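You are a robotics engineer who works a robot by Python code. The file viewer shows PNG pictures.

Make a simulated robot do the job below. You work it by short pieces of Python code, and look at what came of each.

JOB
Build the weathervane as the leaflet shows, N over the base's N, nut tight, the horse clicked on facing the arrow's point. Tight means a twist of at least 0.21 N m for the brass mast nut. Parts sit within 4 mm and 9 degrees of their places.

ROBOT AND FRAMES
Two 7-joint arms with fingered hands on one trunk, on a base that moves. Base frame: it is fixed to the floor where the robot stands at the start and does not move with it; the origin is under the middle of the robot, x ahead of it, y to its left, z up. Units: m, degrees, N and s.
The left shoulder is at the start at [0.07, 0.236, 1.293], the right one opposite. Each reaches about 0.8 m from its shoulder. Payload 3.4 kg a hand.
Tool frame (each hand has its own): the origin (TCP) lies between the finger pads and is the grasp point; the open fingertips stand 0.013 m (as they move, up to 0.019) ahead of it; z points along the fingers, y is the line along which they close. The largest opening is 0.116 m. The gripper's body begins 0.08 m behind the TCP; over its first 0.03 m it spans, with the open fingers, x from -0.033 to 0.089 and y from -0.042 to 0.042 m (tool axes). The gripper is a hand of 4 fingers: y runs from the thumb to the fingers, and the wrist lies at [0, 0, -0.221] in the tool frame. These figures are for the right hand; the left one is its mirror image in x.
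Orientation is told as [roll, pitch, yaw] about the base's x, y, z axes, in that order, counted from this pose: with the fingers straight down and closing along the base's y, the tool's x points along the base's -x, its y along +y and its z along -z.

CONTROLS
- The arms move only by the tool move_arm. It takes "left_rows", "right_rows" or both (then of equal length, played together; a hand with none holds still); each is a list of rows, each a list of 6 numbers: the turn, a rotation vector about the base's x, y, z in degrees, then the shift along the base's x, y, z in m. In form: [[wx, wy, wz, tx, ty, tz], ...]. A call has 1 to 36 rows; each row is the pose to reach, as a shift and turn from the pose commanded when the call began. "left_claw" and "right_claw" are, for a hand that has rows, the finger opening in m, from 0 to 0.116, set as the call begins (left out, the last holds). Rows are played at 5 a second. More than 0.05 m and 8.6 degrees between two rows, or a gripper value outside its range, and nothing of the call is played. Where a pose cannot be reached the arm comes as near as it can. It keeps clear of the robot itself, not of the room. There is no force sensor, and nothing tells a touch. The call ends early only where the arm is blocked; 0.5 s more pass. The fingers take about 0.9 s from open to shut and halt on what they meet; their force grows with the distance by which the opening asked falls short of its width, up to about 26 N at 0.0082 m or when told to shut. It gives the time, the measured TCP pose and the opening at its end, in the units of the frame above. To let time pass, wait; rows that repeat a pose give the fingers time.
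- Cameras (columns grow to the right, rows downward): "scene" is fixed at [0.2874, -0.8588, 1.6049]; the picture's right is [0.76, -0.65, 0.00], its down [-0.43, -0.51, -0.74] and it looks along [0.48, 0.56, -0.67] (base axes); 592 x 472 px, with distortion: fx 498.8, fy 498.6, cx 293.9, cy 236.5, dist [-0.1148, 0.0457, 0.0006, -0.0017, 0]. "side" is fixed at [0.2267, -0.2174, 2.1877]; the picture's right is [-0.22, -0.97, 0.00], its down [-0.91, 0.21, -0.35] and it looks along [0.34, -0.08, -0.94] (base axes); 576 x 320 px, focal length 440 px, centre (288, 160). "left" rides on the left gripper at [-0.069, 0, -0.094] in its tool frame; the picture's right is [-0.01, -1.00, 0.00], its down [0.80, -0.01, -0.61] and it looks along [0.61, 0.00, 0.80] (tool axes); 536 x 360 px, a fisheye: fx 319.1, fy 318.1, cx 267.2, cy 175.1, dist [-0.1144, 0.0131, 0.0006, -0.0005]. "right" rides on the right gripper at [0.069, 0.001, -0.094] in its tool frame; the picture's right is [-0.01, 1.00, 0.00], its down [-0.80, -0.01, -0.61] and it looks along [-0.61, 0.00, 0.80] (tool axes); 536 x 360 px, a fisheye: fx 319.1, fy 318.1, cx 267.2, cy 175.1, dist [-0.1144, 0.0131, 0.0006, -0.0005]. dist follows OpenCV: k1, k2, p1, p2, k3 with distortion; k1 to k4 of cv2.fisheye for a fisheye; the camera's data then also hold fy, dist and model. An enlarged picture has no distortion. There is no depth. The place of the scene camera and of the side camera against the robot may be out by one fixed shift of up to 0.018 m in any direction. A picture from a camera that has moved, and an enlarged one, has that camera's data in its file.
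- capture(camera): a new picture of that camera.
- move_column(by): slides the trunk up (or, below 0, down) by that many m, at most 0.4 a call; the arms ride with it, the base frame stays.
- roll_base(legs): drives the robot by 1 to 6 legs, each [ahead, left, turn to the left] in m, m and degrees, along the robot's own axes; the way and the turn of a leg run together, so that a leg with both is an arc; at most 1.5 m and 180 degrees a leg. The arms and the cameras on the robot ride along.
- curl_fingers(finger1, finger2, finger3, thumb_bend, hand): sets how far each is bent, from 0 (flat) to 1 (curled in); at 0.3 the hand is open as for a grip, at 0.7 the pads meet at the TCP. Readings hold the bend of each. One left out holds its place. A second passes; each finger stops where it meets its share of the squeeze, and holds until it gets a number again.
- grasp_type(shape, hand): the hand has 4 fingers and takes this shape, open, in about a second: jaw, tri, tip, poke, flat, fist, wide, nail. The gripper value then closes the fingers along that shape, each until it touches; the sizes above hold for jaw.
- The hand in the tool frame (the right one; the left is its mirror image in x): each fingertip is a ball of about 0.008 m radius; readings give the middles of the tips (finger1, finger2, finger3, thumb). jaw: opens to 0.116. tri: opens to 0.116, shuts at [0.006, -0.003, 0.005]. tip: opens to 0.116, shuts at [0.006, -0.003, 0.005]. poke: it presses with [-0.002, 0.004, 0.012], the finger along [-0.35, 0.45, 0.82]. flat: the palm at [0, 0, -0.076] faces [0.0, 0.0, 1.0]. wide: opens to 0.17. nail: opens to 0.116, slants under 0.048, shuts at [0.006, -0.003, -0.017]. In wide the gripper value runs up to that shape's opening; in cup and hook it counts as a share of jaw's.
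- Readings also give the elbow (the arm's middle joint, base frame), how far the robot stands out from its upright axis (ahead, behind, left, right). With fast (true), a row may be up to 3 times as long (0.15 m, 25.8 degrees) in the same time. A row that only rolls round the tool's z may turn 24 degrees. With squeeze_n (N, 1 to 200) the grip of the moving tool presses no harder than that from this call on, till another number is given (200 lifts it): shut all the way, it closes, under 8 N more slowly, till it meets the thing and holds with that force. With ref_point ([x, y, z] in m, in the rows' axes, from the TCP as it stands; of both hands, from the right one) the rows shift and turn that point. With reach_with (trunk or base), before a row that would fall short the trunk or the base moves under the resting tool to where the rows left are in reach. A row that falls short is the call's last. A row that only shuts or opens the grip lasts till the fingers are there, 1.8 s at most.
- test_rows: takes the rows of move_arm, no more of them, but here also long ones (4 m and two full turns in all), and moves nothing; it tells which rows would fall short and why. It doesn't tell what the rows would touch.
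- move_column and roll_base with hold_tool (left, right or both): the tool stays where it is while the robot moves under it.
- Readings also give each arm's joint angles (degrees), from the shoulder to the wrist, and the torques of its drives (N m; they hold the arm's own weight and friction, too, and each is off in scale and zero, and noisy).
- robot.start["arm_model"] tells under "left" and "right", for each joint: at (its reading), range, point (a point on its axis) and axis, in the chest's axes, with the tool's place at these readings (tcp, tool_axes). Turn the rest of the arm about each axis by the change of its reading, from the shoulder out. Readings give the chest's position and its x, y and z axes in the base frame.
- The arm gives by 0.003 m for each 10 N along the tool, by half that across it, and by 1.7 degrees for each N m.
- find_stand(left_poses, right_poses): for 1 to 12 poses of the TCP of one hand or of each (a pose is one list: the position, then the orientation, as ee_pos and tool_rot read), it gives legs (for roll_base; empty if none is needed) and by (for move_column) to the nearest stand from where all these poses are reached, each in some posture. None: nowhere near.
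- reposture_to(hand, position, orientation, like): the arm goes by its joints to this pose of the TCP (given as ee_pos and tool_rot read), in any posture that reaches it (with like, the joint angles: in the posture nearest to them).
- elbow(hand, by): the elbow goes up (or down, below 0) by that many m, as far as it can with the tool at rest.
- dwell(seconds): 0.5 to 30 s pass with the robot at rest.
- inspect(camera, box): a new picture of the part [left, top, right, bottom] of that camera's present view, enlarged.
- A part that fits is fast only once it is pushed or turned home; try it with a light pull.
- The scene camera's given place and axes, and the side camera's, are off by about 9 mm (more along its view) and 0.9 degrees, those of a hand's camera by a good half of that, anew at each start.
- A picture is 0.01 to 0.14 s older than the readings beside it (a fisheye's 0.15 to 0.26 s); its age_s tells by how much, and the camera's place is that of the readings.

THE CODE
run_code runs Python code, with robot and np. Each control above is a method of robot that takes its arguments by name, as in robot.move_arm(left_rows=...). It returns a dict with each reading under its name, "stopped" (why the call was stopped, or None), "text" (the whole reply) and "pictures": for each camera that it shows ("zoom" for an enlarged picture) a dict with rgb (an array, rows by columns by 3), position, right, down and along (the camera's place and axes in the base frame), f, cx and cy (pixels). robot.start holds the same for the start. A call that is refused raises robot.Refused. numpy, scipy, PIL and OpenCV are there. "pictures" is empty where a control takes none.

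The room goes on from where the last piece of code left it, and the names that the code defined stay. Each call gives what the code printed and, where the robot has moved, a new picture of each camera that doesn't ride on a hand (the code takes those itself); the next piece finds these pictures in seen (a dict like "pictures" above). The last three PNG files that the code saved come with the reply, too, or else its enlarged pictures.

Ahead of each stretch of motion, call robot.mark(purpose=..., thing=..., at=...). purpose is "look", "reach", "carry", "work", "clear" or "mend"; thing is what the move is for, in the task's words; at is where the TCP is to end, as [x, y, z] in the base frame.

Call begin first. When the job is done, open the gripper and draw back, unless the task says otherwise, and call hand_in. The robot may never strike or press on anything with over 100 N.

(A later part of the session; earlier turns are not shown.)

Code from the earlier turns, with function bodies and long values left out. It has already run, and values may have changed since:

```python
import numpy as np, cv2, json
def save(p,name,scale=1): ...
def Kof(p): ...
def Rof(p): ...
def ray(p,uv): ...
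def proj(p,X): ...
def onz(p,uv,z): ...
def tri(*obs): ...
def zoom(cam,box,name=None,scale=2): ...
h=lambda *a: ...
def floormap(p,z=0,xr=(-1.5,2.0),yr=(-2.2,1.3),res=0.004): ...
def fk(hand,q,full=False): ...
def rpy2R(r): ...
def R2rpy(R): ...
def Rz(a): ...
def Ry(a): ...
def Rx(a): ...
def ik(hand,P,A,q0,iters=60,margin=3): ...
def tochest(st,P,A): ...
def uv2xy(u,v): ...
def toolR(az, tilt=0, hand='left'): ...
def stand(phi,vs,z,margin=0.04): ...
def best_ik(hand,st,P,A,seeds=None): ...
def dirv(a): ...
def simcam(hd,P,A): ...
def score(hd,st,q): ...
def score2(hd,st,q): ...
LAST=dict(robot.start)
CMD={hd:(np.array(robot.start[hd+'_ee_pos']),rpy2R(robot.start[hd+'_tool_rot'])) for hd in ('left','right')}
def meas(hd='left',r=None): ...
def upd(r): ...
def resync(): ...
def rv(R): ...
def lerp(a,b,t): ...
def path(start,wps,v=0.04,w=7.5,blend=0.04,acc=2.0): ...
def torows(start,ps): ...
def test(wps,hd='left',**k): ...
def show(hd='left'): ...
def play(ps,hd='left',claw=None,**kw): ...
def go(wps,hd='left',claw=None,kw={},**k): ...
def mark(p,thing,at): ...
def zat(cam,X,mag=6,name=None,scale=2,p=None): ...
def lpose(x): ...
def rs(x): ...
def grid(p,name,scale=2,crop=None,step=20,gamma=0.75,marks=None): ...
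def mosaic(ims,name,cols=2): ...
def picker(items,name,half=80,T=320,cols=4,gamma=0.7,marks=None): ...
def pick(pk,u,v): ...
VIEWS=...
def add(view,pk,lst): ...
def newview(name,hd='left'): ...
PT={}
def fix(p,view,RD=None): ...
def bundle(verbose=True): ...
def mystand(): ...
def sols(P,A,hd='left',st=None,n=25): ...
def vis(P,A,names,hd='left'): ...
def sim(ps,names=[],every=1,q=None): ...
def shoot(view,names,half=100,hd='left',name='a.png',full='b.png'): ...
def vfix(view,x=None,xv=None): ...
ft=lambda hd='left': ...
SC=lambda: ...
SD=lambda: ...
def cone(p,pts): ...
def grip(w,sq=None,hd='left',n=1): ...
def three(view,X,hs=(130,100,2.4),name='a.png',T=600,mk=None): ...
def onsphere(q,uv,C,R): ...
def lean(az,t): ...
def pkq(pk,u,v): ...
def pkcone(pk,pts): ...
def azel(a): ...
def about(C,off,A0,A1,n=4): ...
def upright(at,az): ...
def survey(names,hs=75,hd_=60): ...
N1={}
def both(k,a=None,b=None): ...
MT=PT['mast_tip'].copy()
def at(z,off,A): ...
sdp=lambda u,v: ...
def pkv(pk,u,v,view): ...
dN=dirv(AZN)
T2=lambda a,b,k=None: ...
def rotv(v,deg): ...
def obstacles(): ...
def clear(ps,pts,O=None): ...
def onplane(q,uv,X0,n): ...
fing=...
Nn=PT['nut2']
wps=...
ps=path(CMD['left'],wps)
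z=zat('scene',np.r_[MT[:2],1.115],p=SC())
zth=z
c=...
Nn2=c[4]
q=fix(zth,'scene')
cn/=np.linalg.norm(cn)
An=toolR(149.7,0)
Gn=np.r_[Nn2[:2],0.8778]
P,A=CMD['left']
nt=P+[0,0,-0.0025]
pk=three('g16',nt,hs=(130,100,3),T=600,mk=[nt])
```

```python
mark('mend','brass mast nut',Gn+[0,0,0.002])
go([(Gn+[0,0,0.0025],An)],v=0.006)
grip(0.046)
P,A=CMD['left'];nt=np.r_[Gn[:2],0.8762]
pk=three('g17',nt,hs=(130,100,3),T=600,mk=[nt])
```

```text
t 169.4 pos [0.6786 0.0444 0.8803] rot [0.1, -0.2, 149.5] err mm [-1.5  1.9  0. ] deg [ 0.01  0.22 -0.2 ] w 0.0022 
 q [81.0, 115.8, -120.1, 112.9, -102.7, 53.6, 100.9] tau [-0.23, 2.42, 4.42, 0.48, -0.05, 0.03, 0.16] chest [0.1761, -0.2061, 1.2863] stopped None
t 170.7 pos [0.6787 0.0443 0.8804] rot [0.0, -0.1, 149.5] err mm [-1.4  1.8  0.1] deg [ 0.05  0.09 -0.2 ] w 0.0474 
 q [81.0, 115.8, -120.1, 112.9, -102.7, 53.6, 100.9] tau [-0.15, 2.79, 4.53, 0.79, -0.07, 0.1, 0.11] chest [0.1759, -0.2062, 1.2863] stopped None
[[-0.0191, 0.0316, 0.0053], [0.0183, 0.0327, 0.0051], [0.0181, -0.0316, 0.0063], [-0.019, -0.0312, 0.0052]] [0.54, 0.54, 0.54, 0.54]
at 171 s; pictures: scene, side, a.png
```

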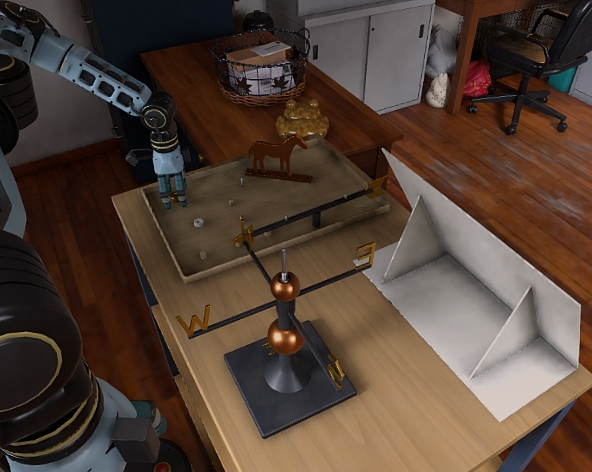

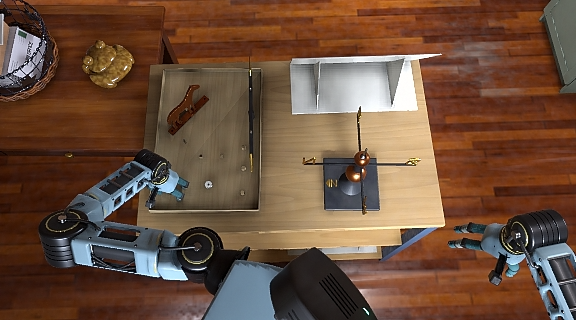

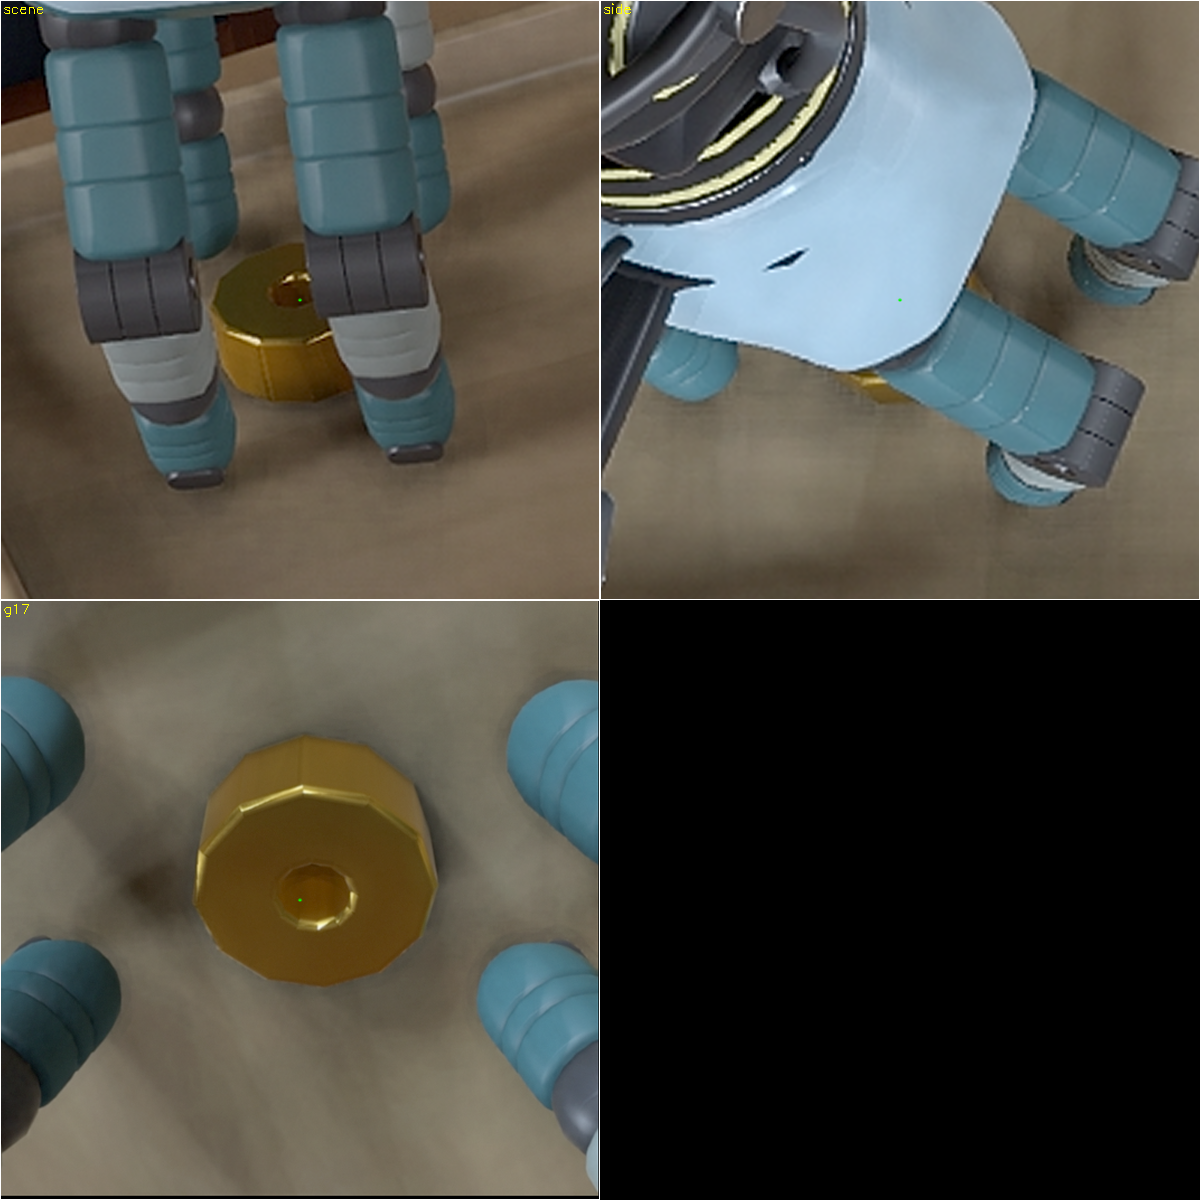

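```python
Nc=onz(*pkq(pk,316,897),0.8762);V=[onz(*pkq(pk,*x),0.8758) for x in[(304,790),(372,797),(419,836),(438,884),(241,808),(200,852),(194,902),(325,985),(268,978),(381,970)]]
va=np.array([azel(v-Nc)[0] for v in V]);print(np.round(va%30,1),np.round([np.linalg.norm((v-Nc)[:2]) for v in V],4))
ph=np.degrees(np.angle(np.exp(1j*np.radians(va*12)).mean()))/12;flat=(ph+15)%30;print('flat normals at',flat)
azn=flat+30*np.round((150-flat)/30);print(azn)
PINC=np.array([-0.019,0,0.0]);An=toolR(azn,0);Gn=np.r_[Nc[:2],0.8778]-An@PINC
mark('mend','brass mast nut',Gn)
go([(Gn+[0,0,0.004],An,0.01,0.003),(Gn,An,0.005)],claw=0.042)
play([(Gn,An)]*3,claw=0.013,squeeze_n=18);print(LAST['left_fingertips'],LAST['left_bend'])
mark('carry','brass mast nut',Gn+[0,0,0.012])
go([(Gn+[0,0,0.012],An)],v=0.006);print(LAST['left_fingertips'],LAST['left_bend'])
P,A=CMD['left'];nt=P+A@PINC+[0,0,-0.0025]
pk=three('g18',nt,hs=(130,100,3),T=600,mk=[nt])
```

```text
[5.5 5.3 5.4 6.6 5.3 5.7 4.2 4.9 5.  5.5] [0.0146 0.0151 0.0147 0.0149 0.015  0.0151 0.015  0.0145 0.0146 0.0146]
flat normals at 20.339671086624058
140.33967108662407
t 172.3 pos [0.6918 0.0349 0.8791] rot [-0.2, 0.0, 140.4] err mm [-3.5  2.7  1.3] deg [ 0.15 -0.13  0.06] w 0.042 
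 q [81.0, 112.4, -119.3, 110.8, -101.8, 53.7, 93.0] tau [0.11, 2.94, 4.01, 1.09, 0.02, 0.02, 0.15] chest [0.1756, -0.2069, 1.2855] stopped None
t 173.3 pos [0.6916 0.0348 0.8786] rot [-0.1, 0.1, 140.4] err mm [-3.7  2.6  0.8] deg [ 0.01 -0.14  0.06] w 0.0228 
 q [81.0, 112.4, -119.3, 110.8, -101.7, 53.6, 93.0] tau [0.87, 2.9, 4.51, 0.45, -0.03, 0.01, 0.06] chest [0.1757, -0.2069, 1.2854] stopped None
[[-0.0188, 0.0201, 0.0033], [0.0191, 0.0072, -0.0011], [0.0187, -0.0053, -0.0009], [-0.0188, -0.0179, 0.0029]] [0.62, 0.72, 0.72, 0.61]
t 174.9 pos [0.6922 0.0349 0.8914] rot [-0.1, 0.1, 140.4] err mm [-3.1  2.7  1.6] deg [ 0.01 -0.14  0.06] w 0.0221 
 q [80.8, 113.9, -117.0, 112.2, -101.2, 55.7, 92.5] tau [0.04, 3.32, 5.05, 0.96, -0.09, 0.19, 0.13] chest [0.1759, -0.2068, 1.2855] stopped None
[[-0.0188, 0.0201, 0.0033], [0.0193, 0.0044, 0.0003], [0.0192, -0.0063, 0.0001], [-0.0188, -0.0179, 0.0029]] [0.62, 0.72, 0.72, 0.62]
at 175 s; pictures: scene, side, a.png
```

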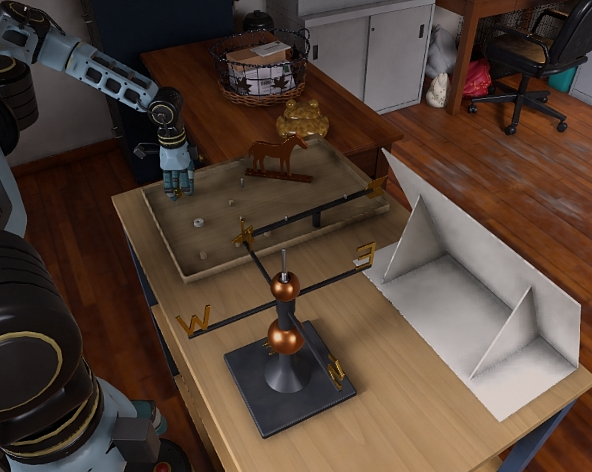

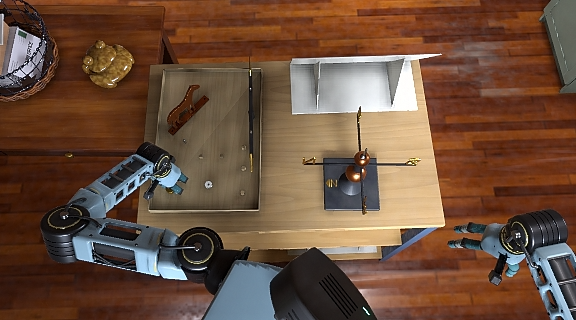

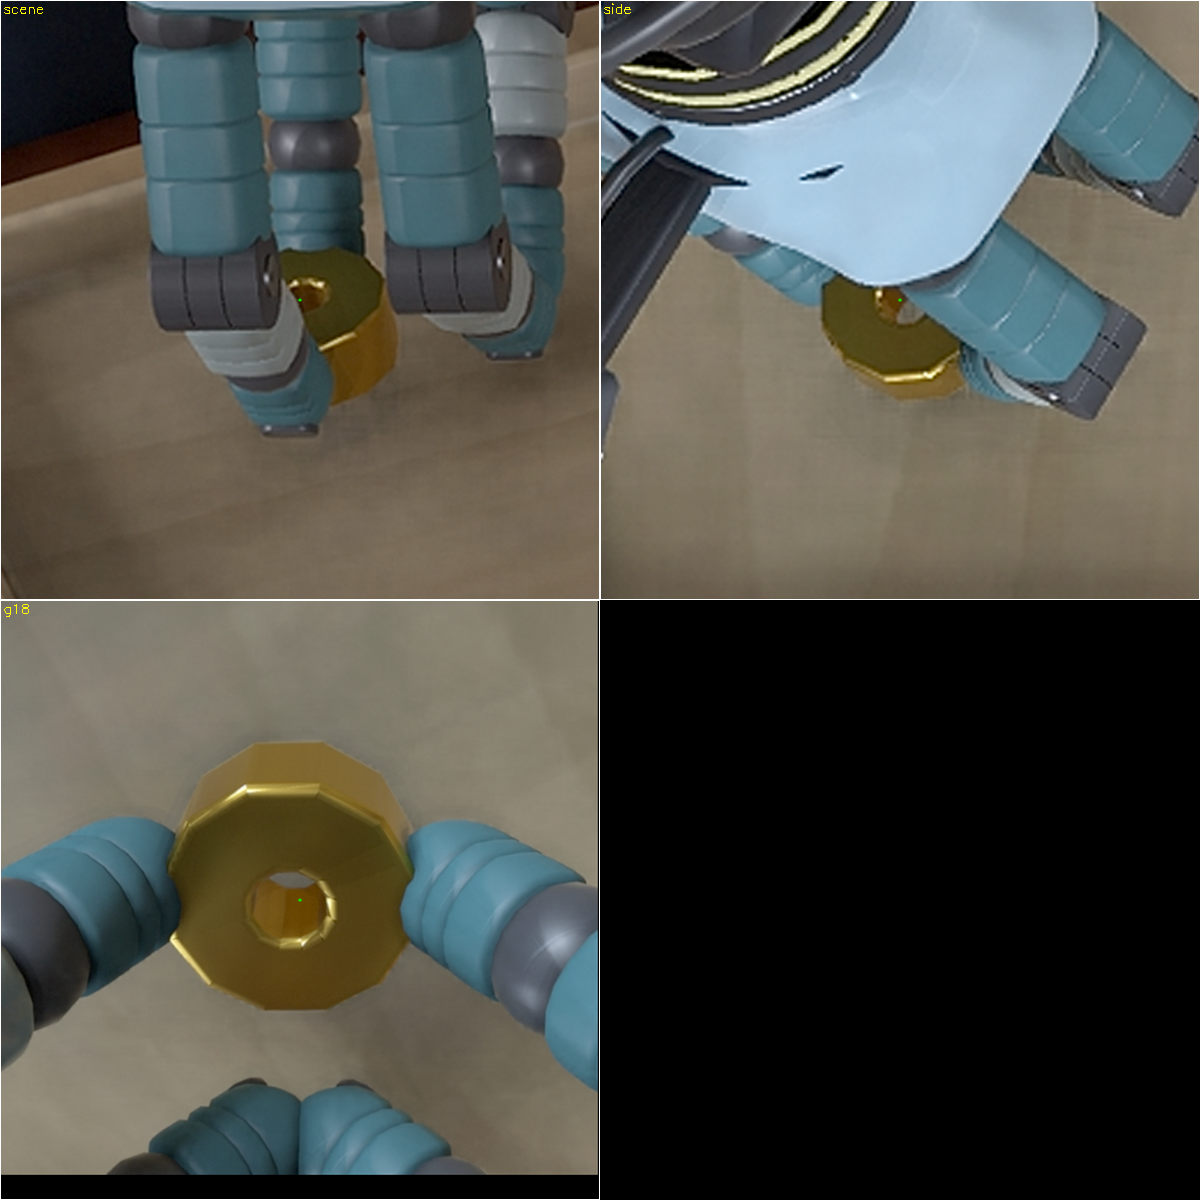

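```python
Nt,e=tri(pkq(pk,306,293),pkq(pk,291,910));P,A=CMD['left'];nt_=A.T@(Nt-P);print(nt_,e)
Am=toolR(146,0);Tt=MT+[0,0,0.014+0.008];top=Tt-Am@nt_
wps=[(P+[0,-0.003,0.09],A,0.035,0.05),(np.array([0.66,-0.28,1.19]),Am,0.042,0.12),(top+[0.012,0.03,0.012],Am,0.035,0.025),(top,Am,0.015)]
ps=test(wps,acc=3);clear(ps[:-3],fing);sim(ps,every=7)
mark('carry','brass mast nut',top)
play(ps);print(LAST['left_fingertips'])
pk=three('L17',Tt-[0,0,0.01],hs=(150,100,3),mk=[MT,Tt,Tt-[0,0,0.014]])
```

```text
[-0.018   0.0007  0.001 ] [0.0005576358963058481, 0.0005576358963056547]
23 rows: every row is in reach
left fingertips at the last pose, as now bent (base frame): [[0.56, -0.517, 1.178], [0.6, -0.526, 1.182], [0.606, -0.517, 1.182], [0.582, -0.486, 1.179]]
{'leaflet': (np.float64(0.231), 14), 'mast': (np.float64(0.03), 19), 'horse': (np.float64(0.132), 3), 'NS': (np.float64(0.093), 13)}
0 [0.6953 0.0321 0.8955] [  74.  111. -111.  112.  -99.   55.   93.] 0.0 
7 [ 0.6798 -0.1067  1.0722] [ 60. 105. -63. 129. -85.  84. 119.] 0.0 
14 [ 0.6411 -0.345   1.189 ] [104.  50. -85. 104. -77. 103. 153.] 0.0 
21 [ 0.5912 -0.5122  1.1826] [ 116.   13. -107.   70.  -63.   89.  150.] 0.0 
22 [ 0.5904 -0.5143  1.1817] [ 116.   12. -108.   70.  -62.   88.  150.] 0.0 
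t 180.7 pos [ 0.5871 -0.5118  1.1823] rot [-0.3, 0.0, 146.0] err mm [-3.3  2.5  0.6] deg [ 0.25 -0.17  0.  ] w 0.0213 
 q [102.5, 16.4, -86.7, 75.0, -80.2, 99.7, 156.9] tau [13.3, 2.01, 5.79, -0.42, 0.0, 0.15, 0.1] chest [0.1763, -0.2097, 1.2888] stopped None
[[-0.0198, 0.0188, 0.004], [0.0193, 0.0044, 0.0003], [0.0192, -0.0063, 0.0001], [-0.0185, -0.0189, 0.0036]]
at 181 s; pictures: scene, side, a.png
```

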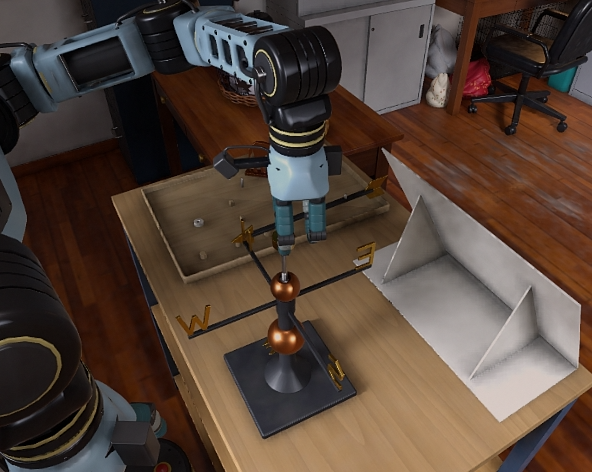

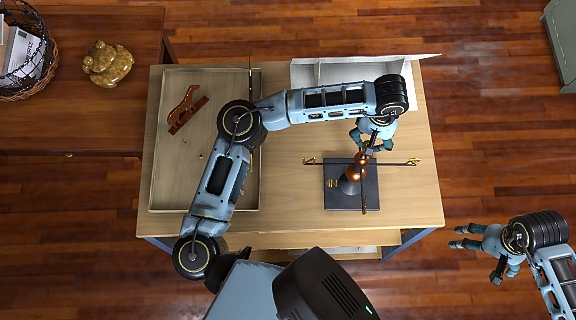

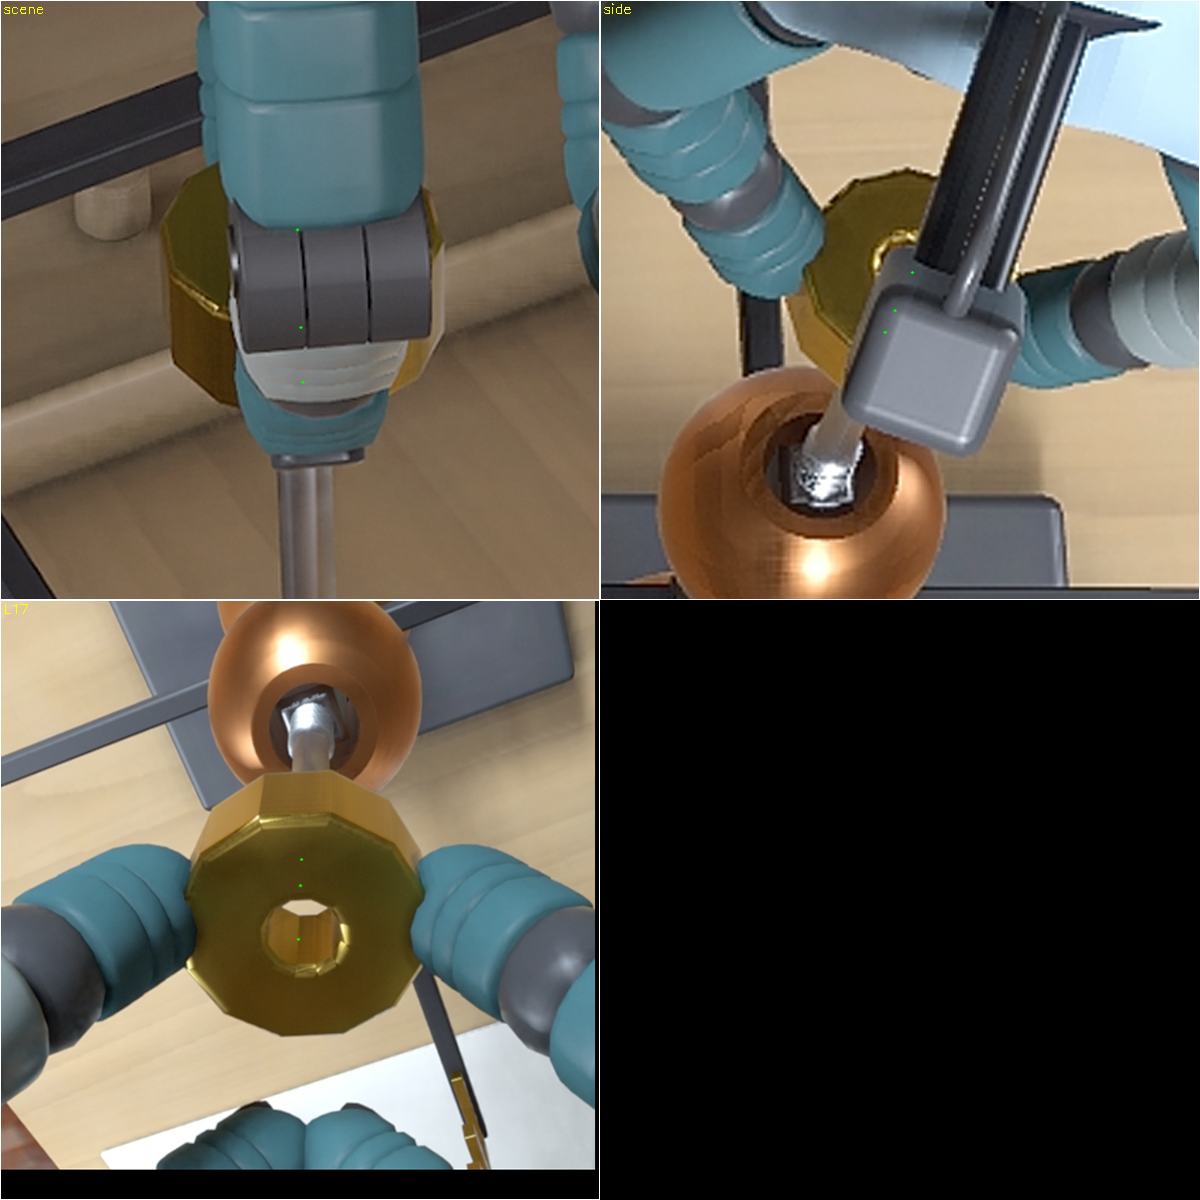

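```python
P,A=CMD['left'];nt_=nt_+A.T@np.array([0.0007,0,0])
mark('carry','brass mast nut',at(1.1275,nt_,Am))
go([(at(1.178,nt_,Am),Am,0.004,0),(at(1.166,nt_,Am),Am,0.004,0),(at(1.136,nt_,Am),Am,0.012,0),(at(1.1275,nt_,Am),Am,0.004)]);print(LAST['left_fingertips'])
Tt=np.r_[MT[:2],1.1275]
pk=three('L18',Tt-[0,0,0.005],hs=(150,100,3),mk=[MT,Tt,Tt-[0,0,0.014]])
```

```text
t 183.2 pos [ 0.587  -0.5124  1.1291] rot [-0.4, -0.1, 146.0] err mm [-2.7  1.9  0.6] deg [ 0.39 -0.14 -0.  ] w 0.0213 
 q [97.8, 17.9, -89.5, 78.5, -83.5, 94.4, 158.1] tau [12.64, 0.89, 5.9, -0.65, -0.1, 0.04, 0.09] chest [0.1762, -0.2098, 1.2888] stopped None
[[-0.0198, 0.0188, 0.004], [0.0193, 0.0044, 0.0003], [0.0192, -0.0063, 0.0001], [-0.0185, -0.0189, 0.0036]]
at 183 s; pictures: scene, side, a.png
```

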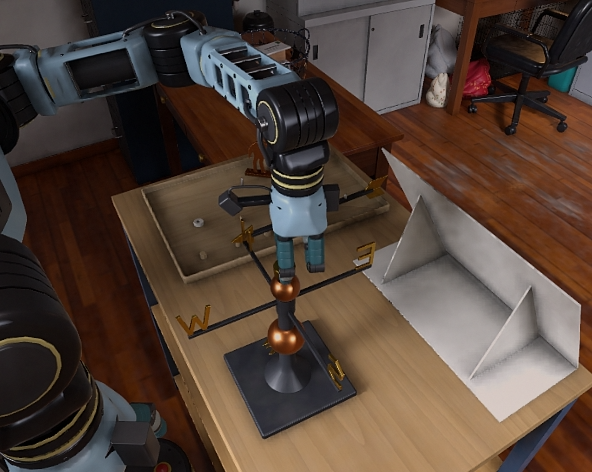

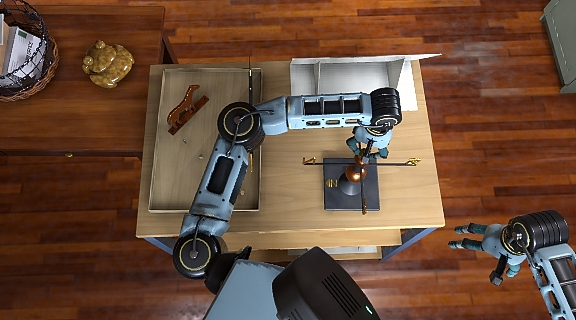

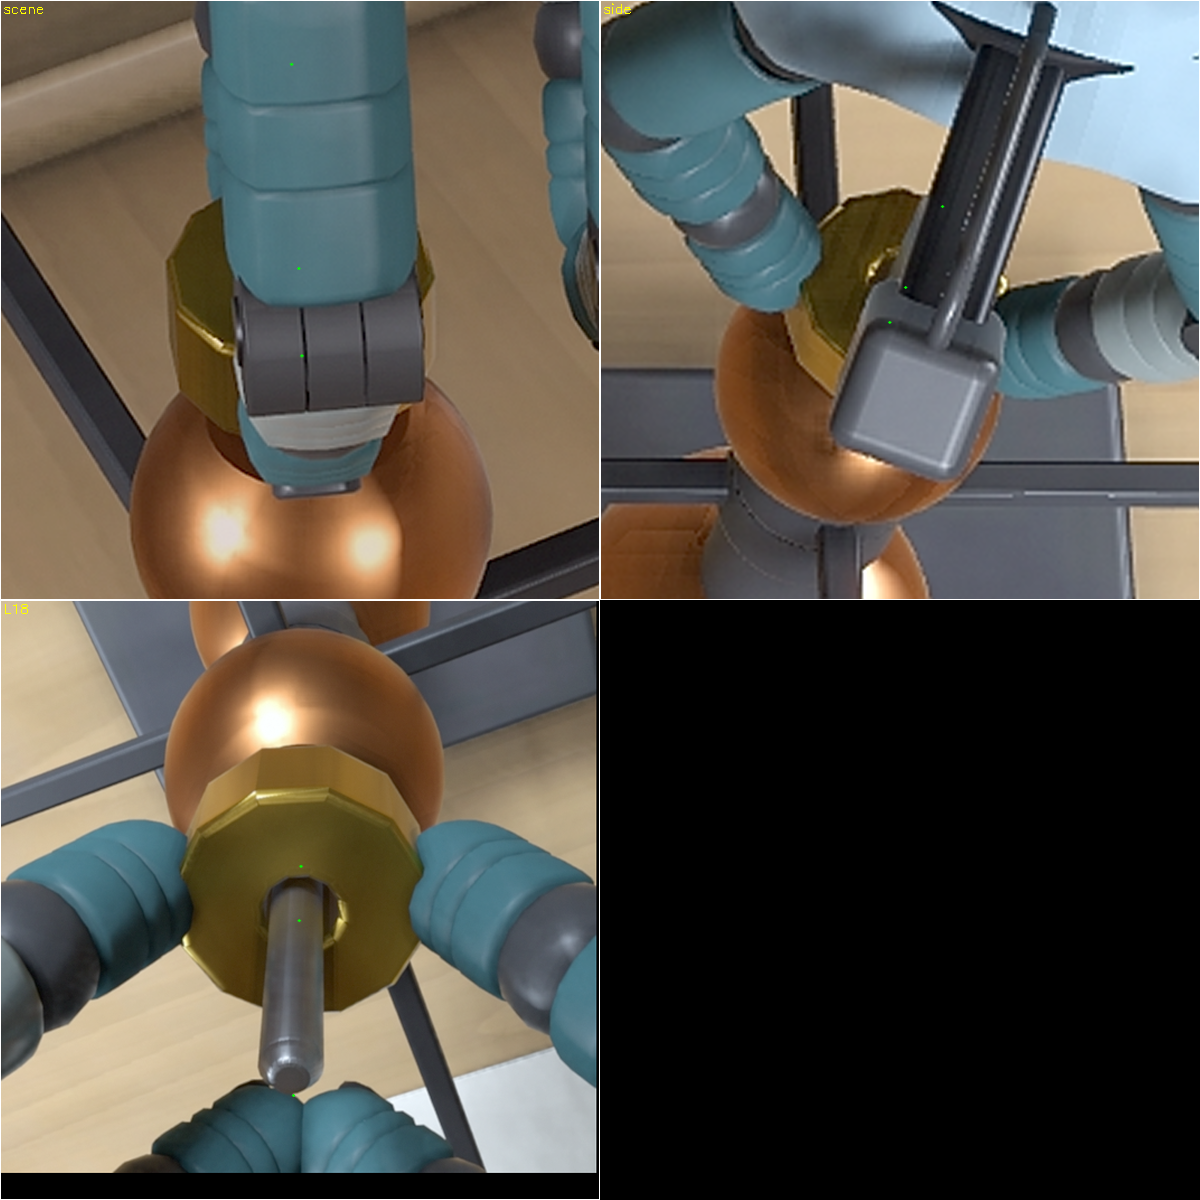

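```python
def nutz(tag='tmp',z=1.122,name='a.png'):
    X=np.r_[MT[:2],z];zs=zat('scene',X,p=SC());return zs
nt_=nt_+np.array([0,-0.0004,0])
za=nutz();la=zat('left',Tt,mag=3,p=fix(VIEWS['L18']['pic'],'L18'))
mark('work','brass mast nut',at(1.125,nt_,Am))
go([(at(1.125,nt_,Am),Am,0.002)]);print(LAST['left_fingertips'])
zb_=nutz();p=newview('tmp');lb=zat('left',Tt-[0,0,0.0025],mag=3,p=fix(p,'tmp'))
mosaic([grid(za,None,2,crop=(170,110,430,370)),grid(zb_,None,2,crop=(170,110,430,370)),grid(la,None,1),grid(lb,None,1)],'a.png')
```

```text
t 184.1 pos [ 0.5873 -0.512   1.1269] rot [-0.4, -0.1, 146.0] err mm [-2.2  2.6  0.9] deg [ 0.39 -0.14 -0.  ] w 0.0213 
 q [97.5, 17.9, -89.6, 78.6, -83.6, 94.2, 158.2] tau [12.64, 0.88, 5.95, -0.65, -0.1, 0.05, 0.07] chest [0.1763, -0.2097, 1.2888] stopped None
[[-0.0198, 0.0188, 0.004], [0.0193, 0.0044, 0.0003], [0.0192, -0.0063, 0.0001], [-0.0185, -0.0189, 0.0036]]
at 184 s; pictures: scene, side, a.png
```

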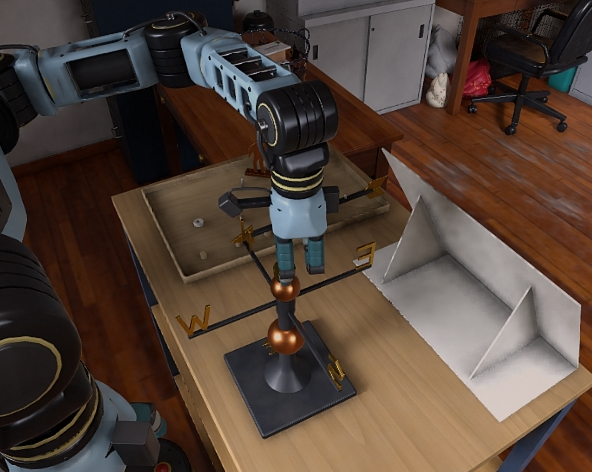

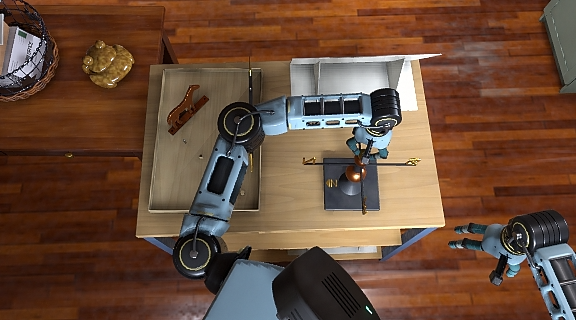

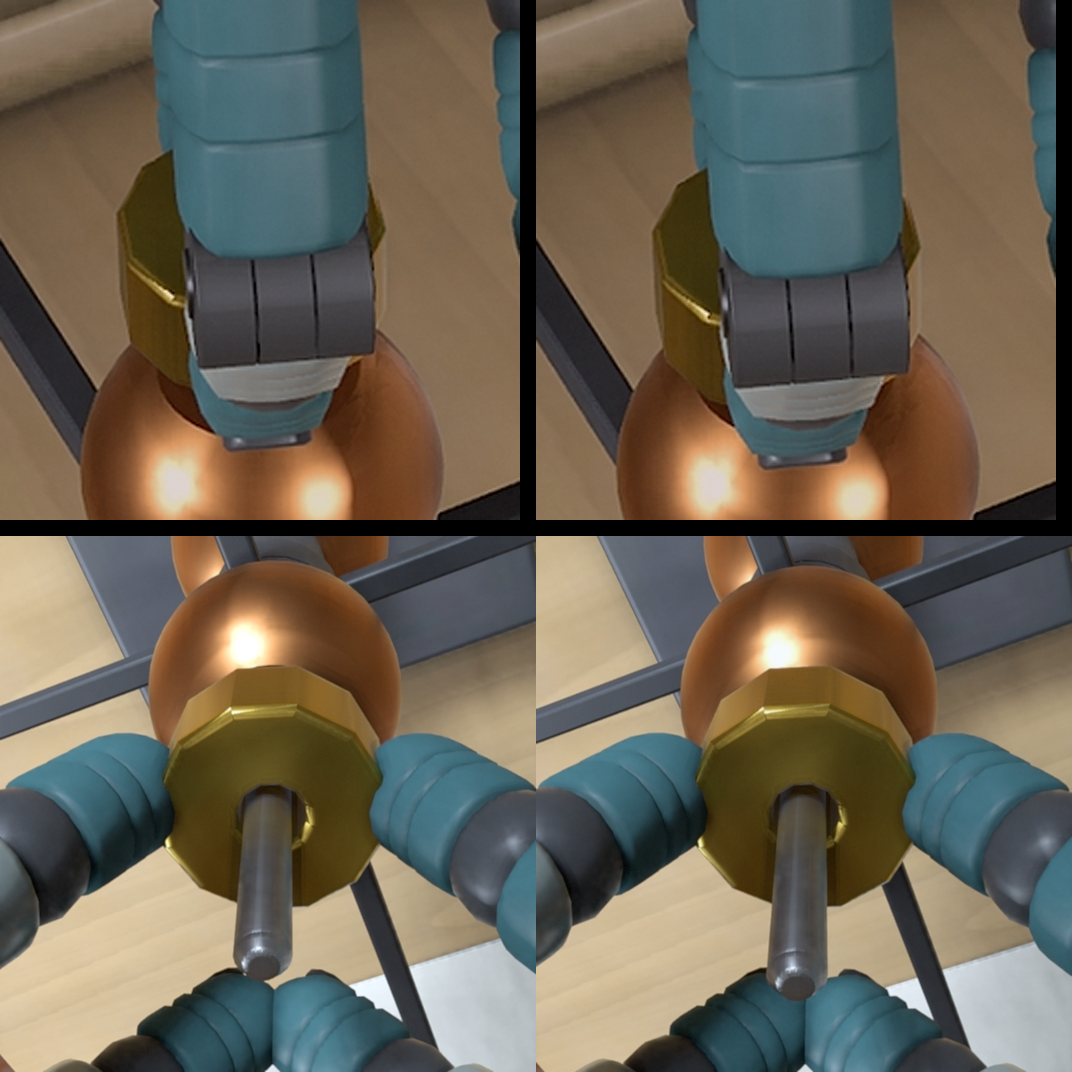

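```python
mark('work','brass mast nut',at(1.121,nt_,Am))
go([(at(1.121,nt_,Am),Am,0.002)]);print(LAST['left_fingertips'])
zc_=nutz();p=newview('tmp');lc=zat('left',Tt-[0,0,0.0065],mag=3,p=fix(p,'tmp'))
mosaic([grid(zb_,None,2,crop=(170,110,430,370)),grid(zc_,None,2,crop=(170,110,430,370)),grid(lb,None,1),grid(lc,None,1)],'a.png')
```

```text
t 185.1 pos [ 0.5859 -0.5114  1.1239] rot [-0.3, -0.1, 146.0] err mm [-3.6  3.2  1.9] deg [ 0.3  -0.08 -0.  ] w 0.0213 
 q [97.2, 18.1, -89.8, 78.8, -83.8, 93.8, 158.1] tau [11.44, 1.62, 4.54, -0.87, -0.34, 0.48, 0.05] chest [0.175, -0.2098, 1.2888] stopped None
[[-0.0198, 0.0188, 0.004], [0.0193, 0.0044, 0.0003], [0.0192, -0.0063, 0.0001], [-0.0185, -0.0189, 0.0036]]
at 185 s; pictures: scene, side, a.png
```

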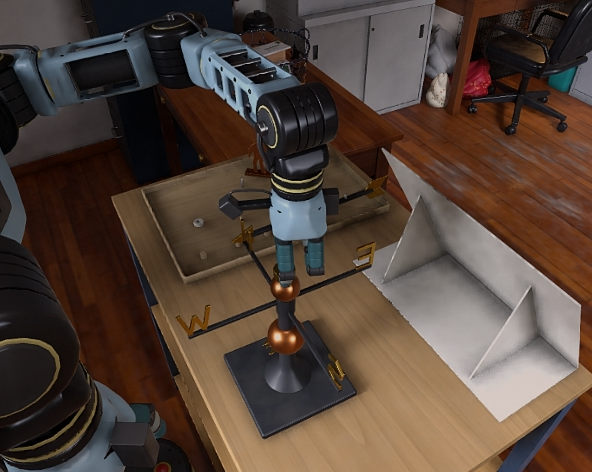

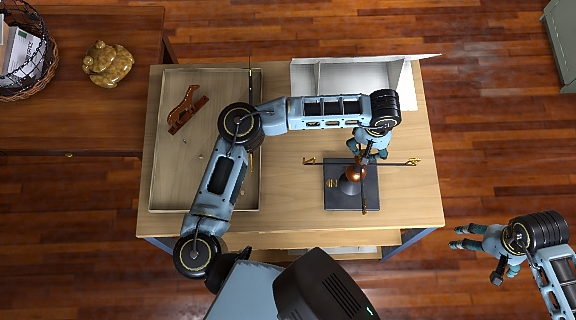

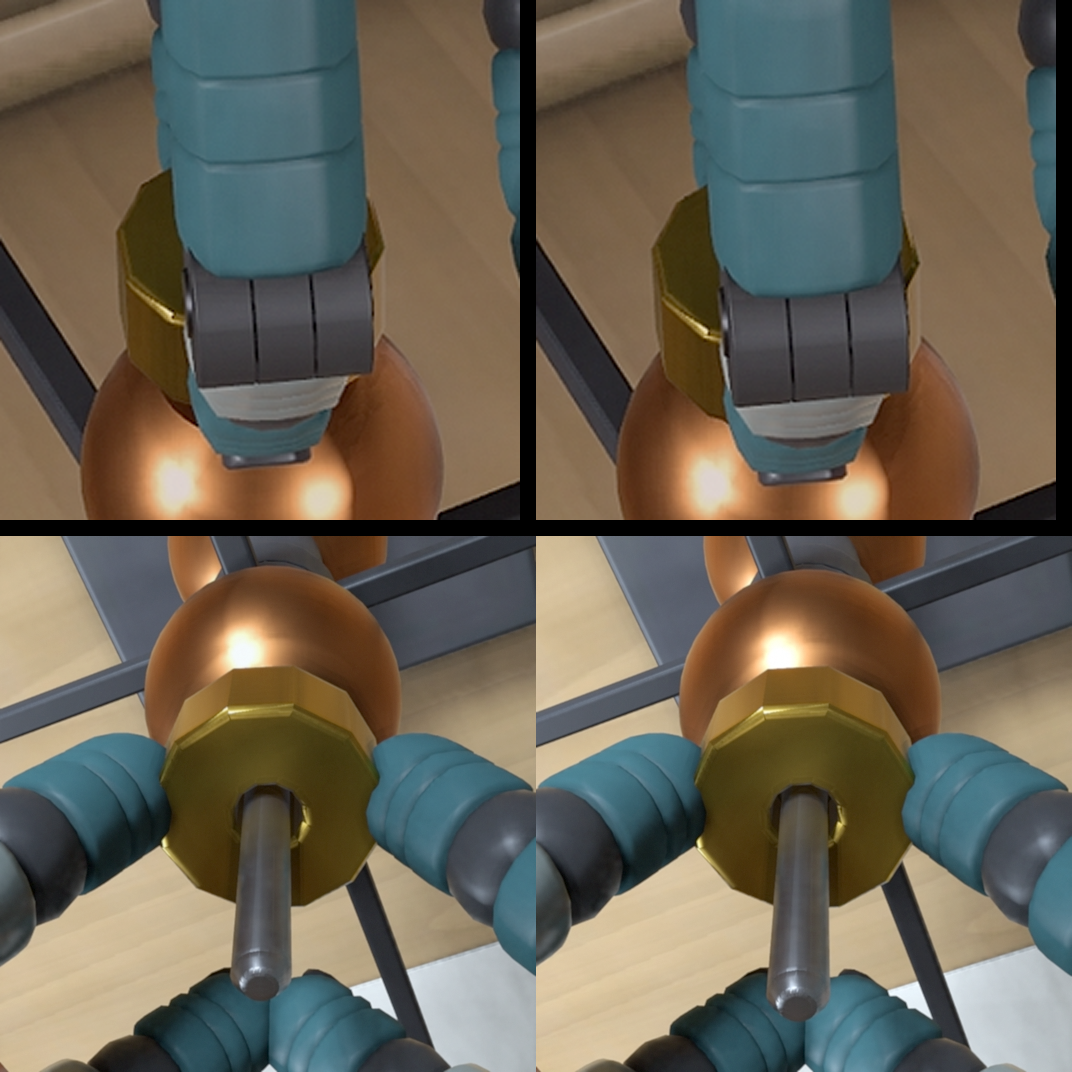

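```python
from PIL import Image
def nz():
    return zat('scene',np.r_[MT[:2],1.115],6,p=None)
import inspect as _i
z0=nutz('n0')
print(type(z0), (z0.keys() if isinstance(z0,dict) else z0))
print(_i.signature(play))
ps=[(at(1.121-0.0008*k/21,nt_,toolR(146-180*k/21,0)),toolR(146-180*k/21,0)) for k in range(1,22)]
print(ps[0][0],ps[-1][0])
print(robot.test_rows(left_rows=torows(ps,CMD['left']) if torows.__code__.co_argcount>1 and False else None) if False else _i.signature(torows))
```

```text
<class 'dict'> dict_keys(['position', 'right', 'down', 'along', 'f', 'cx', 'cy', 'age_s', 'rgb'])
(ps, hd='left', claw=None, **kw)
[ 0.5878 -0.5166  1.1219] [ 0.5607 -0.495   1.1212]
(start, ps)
at 185 s; pictures: 537_zoom.png
```

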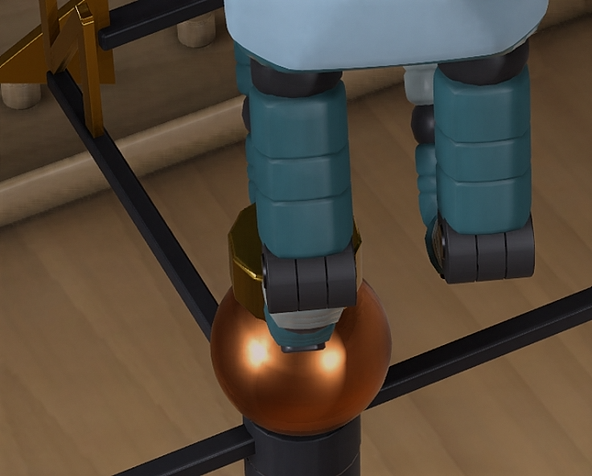

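```python
Z_before=z0
ps=[(at(1.121-0.0006*k/22,nt_,toolR(146-180*k/22,0)),toolR(146-180*k/22,0)) for k in range(1,23)]
r=robot.test_rows(left_rows=torows(CMD['left'],ps)); print(r['text'][:400])
mark('work','brass mast nut',ps[-1][0])
play(ps)
print(LAST['left_joint torques'],LAST['left_fingertips'],LAST['left_joint angles'],LAST['left_ee_pos'],LAST['left_tool_rot'],CMD['left'][0])
z1=nutz('n1')
```

```text
every row is in reach
left fingertips at the last pose, as now bent (base frame): [[0.584, -0.487, 1.117], [0.545, -0.477, 1.121], [0.539, -0.486, 1.121], [0.563, -0.518, 1.118]]
t 190.2 pos [ 0.5571 -0.4913  1.1229] rot [-0.1, -0.1, -34.0] err mm [-3.6  3.7  1.5] deg [-0.14 -0.03 -0.  ] w 0.0213 
 q [93.9, 21.1, -85.1, 88.7, -86.6, 96.4, -14.8] tau [11.96, 1.43, 5.79, -1.17, -0.89, -0.09, 0.05] chest [0.1749, -0.2071, 1.2899] stopped None
[11.96, 1.43, 5.79, -1.17, -0.89, -0.09, 0.05] [[-0.0193, 0.0178, 0.0045], [0.0193, 0.0044, 0.0003], [0.0192, -0.0063, 0.0001], [-0.0185, -0.0189, 0.0036]] [93.9, 21.1, -85.1, 88.7, -86.6, 96.4, -14.8] [0.5571, -0.4913, 1.1229] [-0.1, -0.1, -34.0] [ 0.5607 -0.495   1.1214]
at 190 s; pictures: scene, side, 540_zoom.png
```

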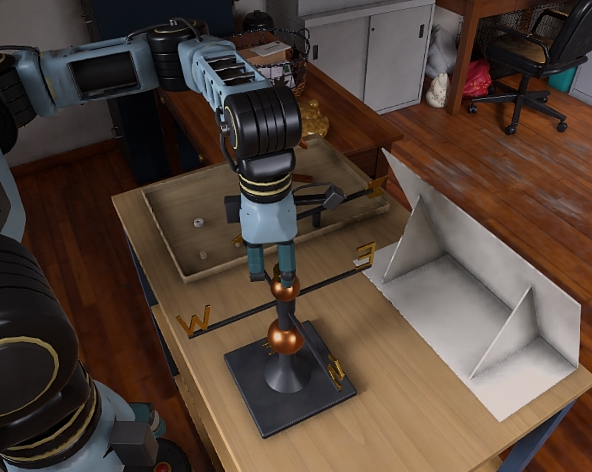

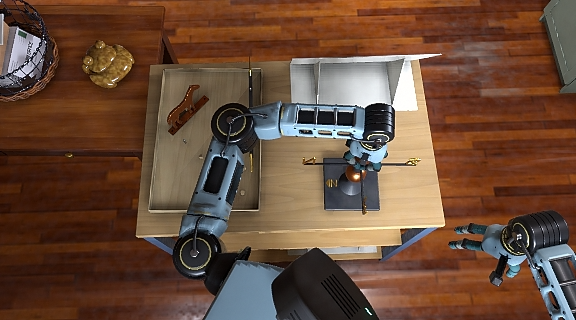

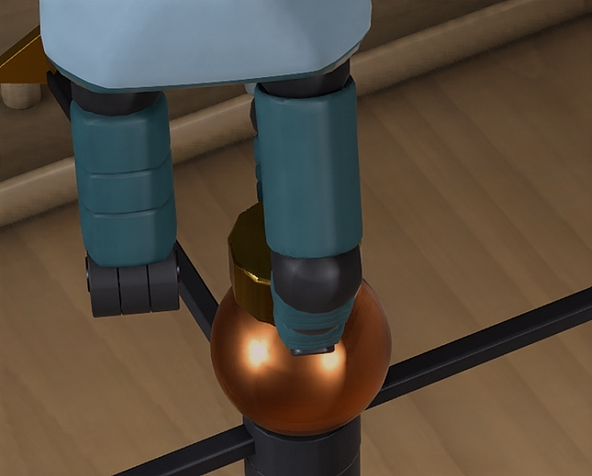

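```python
import cv2
def sbs(zs,box=(195,180,335,360),s=4,name='a.png',g=0.7):
    ims=[]
    for z in zs:
        im=z['rgb'][box[1]:box[3],box[0]:box[2]]
        im=cv2.resize(im,None,fx=s,fy=s,interpolation=cv2.INTER_CUBIC)
        im=(255*(im/255.)**g).astype(np.uint8).copy()
        for y in range(0,im.shape[0],10*s):
            cv2.line(im,(0,y),(12,y),(255,255,255),1); cv2.putText(im,str(box[1]+y//s),(14,y+4),0,0.4,(255,255,255),1)
        ims.append(im)
    Image.fromarray(np.hstack(ims)).save(name)
sbs([z0,z1])
for z in (1.1225,1.1215,1.1205,1.1183): print(z,proj(z1,np.r_[MT[:2],z]))
```

```text
1.1225 [312.2069 269.6399]
1.1215 [312.2474 272.7325]
1.1205 [312.2877 275.8187]
1.1183 [312.3762 282.5865]
at 190 s; pictures: a.png
```

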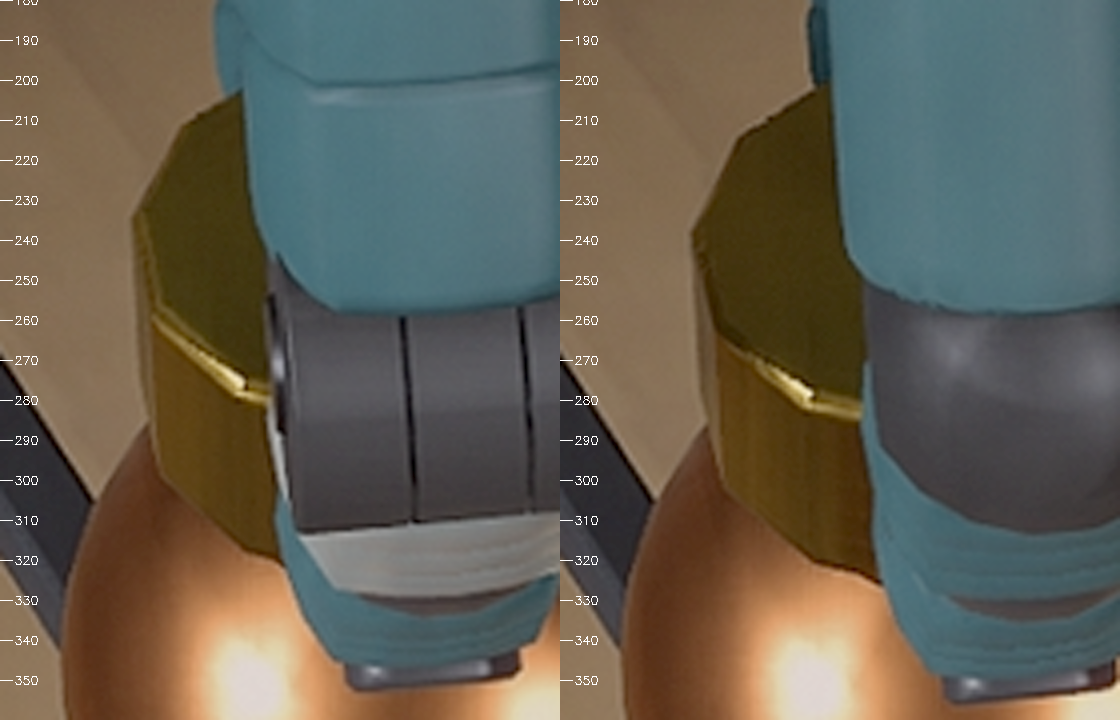

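```python
def screw(az0,az1,z0,z1,step=8.5):
    n=int(np.ceil(abs(az1-az0)/step))
    return [(at(z0+(z1-z0)*k/n,nt_,toolR(az0+(az1-az0)*k/n,0)),toolR(az0+(az1-az0)*k/n,0)) for k in range(1,n+1)]
ps=screw(-34,-184,1.1204,1.1198)
r=robot.test_rows(left_rows=torows(CMD['left'],ps)); print(r['text'][:300])
if 'every row' in r['text']:
    mark('work','brass mast nut',ps[-1][0])
    play(ps)
    print(LAST['left_fingertips'])
    z2=nutz('n2'); sbs([z0,z1,z2],s=3)
```

```text
every row is in reach
left fingertips at the last pose, as now bent (base frame): [[0.569, -0.52, 1.117], [0.608, -0.509, 1.121], [0.609, -0.499, 1.121], [0.572, -0.483, 1.117]]
t 194.7 pos [ 0.5889 -0.504   1.122 ] rot [-0.2, -0.1, 176.0] err mm [-3.5  2.1  1.2] deg [ 0.21  0.09 -0.  ] w 0.0207 
 q [92.3, 19.6, -83.3, 80.9, -89.0, 97.9, -171.3] tau [11.07, 1.63, 4.42, 0.0, -0.24, 0.6, 0.01] chest [0.1756, -0.2097, 1.2886] stopped None
[[-0.0193, 0.0178, 0.0045], [0.0193, 0.0044, 0.0003], [0.0192, -0.0063, 0.0001], [-0.0175, -0.0186, 0.0044]]
at 195 s; pictures: scene, side, a.png
```

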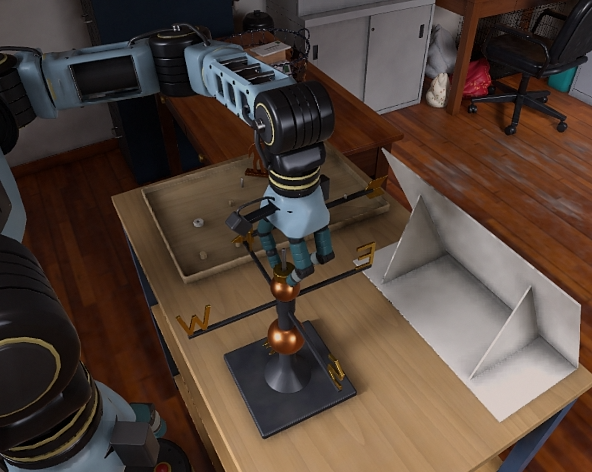

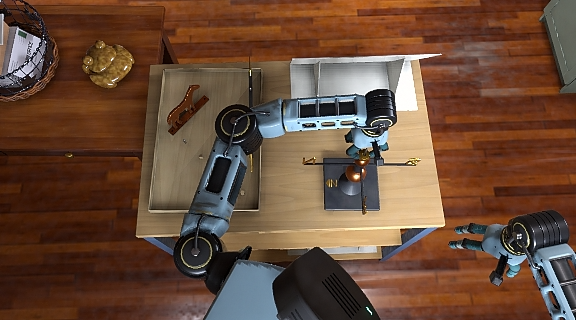

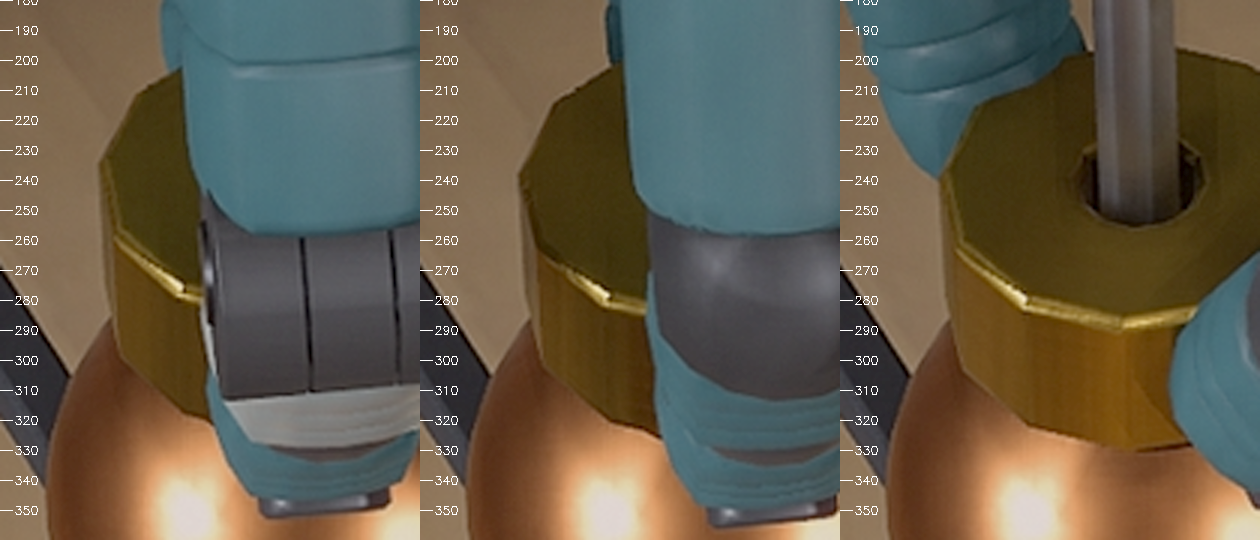

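```python
zz=zat('scene',np.r_[MT[:2],1.108],6,p=SC())
print({k:v for k,v in zz.items() if k!='rgb'})
im=(255*(zz['rgb']/255.)**0.65).astype(np.uint8)
s=2.4
im=cv2.resize(im[60:460,130:460],None,fx=s,fy=s,interpolation=cv2.INTER_CUBIC)
Image.fromarray(im).save('a.png')
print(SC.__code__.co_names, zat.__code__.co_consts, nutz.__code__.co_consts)
print([k for k in PT.keys()]); print([k for k in N1.keys()])
```

```text
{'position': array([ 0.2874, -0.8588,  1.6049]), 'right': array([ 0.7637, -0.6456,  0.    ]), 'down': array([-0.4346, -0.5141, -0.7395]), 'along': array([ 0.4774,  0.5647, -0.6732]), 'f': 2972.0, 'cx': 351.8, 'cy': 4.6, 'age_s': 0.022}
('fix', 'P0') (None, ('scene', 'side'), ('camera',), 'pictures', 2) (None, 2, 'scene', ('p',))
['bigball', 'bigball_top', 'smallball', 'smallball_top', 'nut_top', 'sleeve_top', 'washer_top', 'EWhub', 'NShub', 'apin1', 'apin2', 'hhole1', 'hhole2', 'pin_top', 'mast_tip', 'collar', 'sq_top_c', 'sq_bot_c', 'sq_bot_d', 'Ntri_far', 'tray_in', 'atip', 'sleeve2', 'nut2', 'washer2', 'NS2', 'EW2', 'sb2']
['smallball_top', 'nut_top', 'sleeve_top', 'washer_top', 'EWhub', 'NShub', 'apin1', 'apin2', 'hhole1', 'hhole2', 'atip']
at 195 s; pictures: a.png
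```

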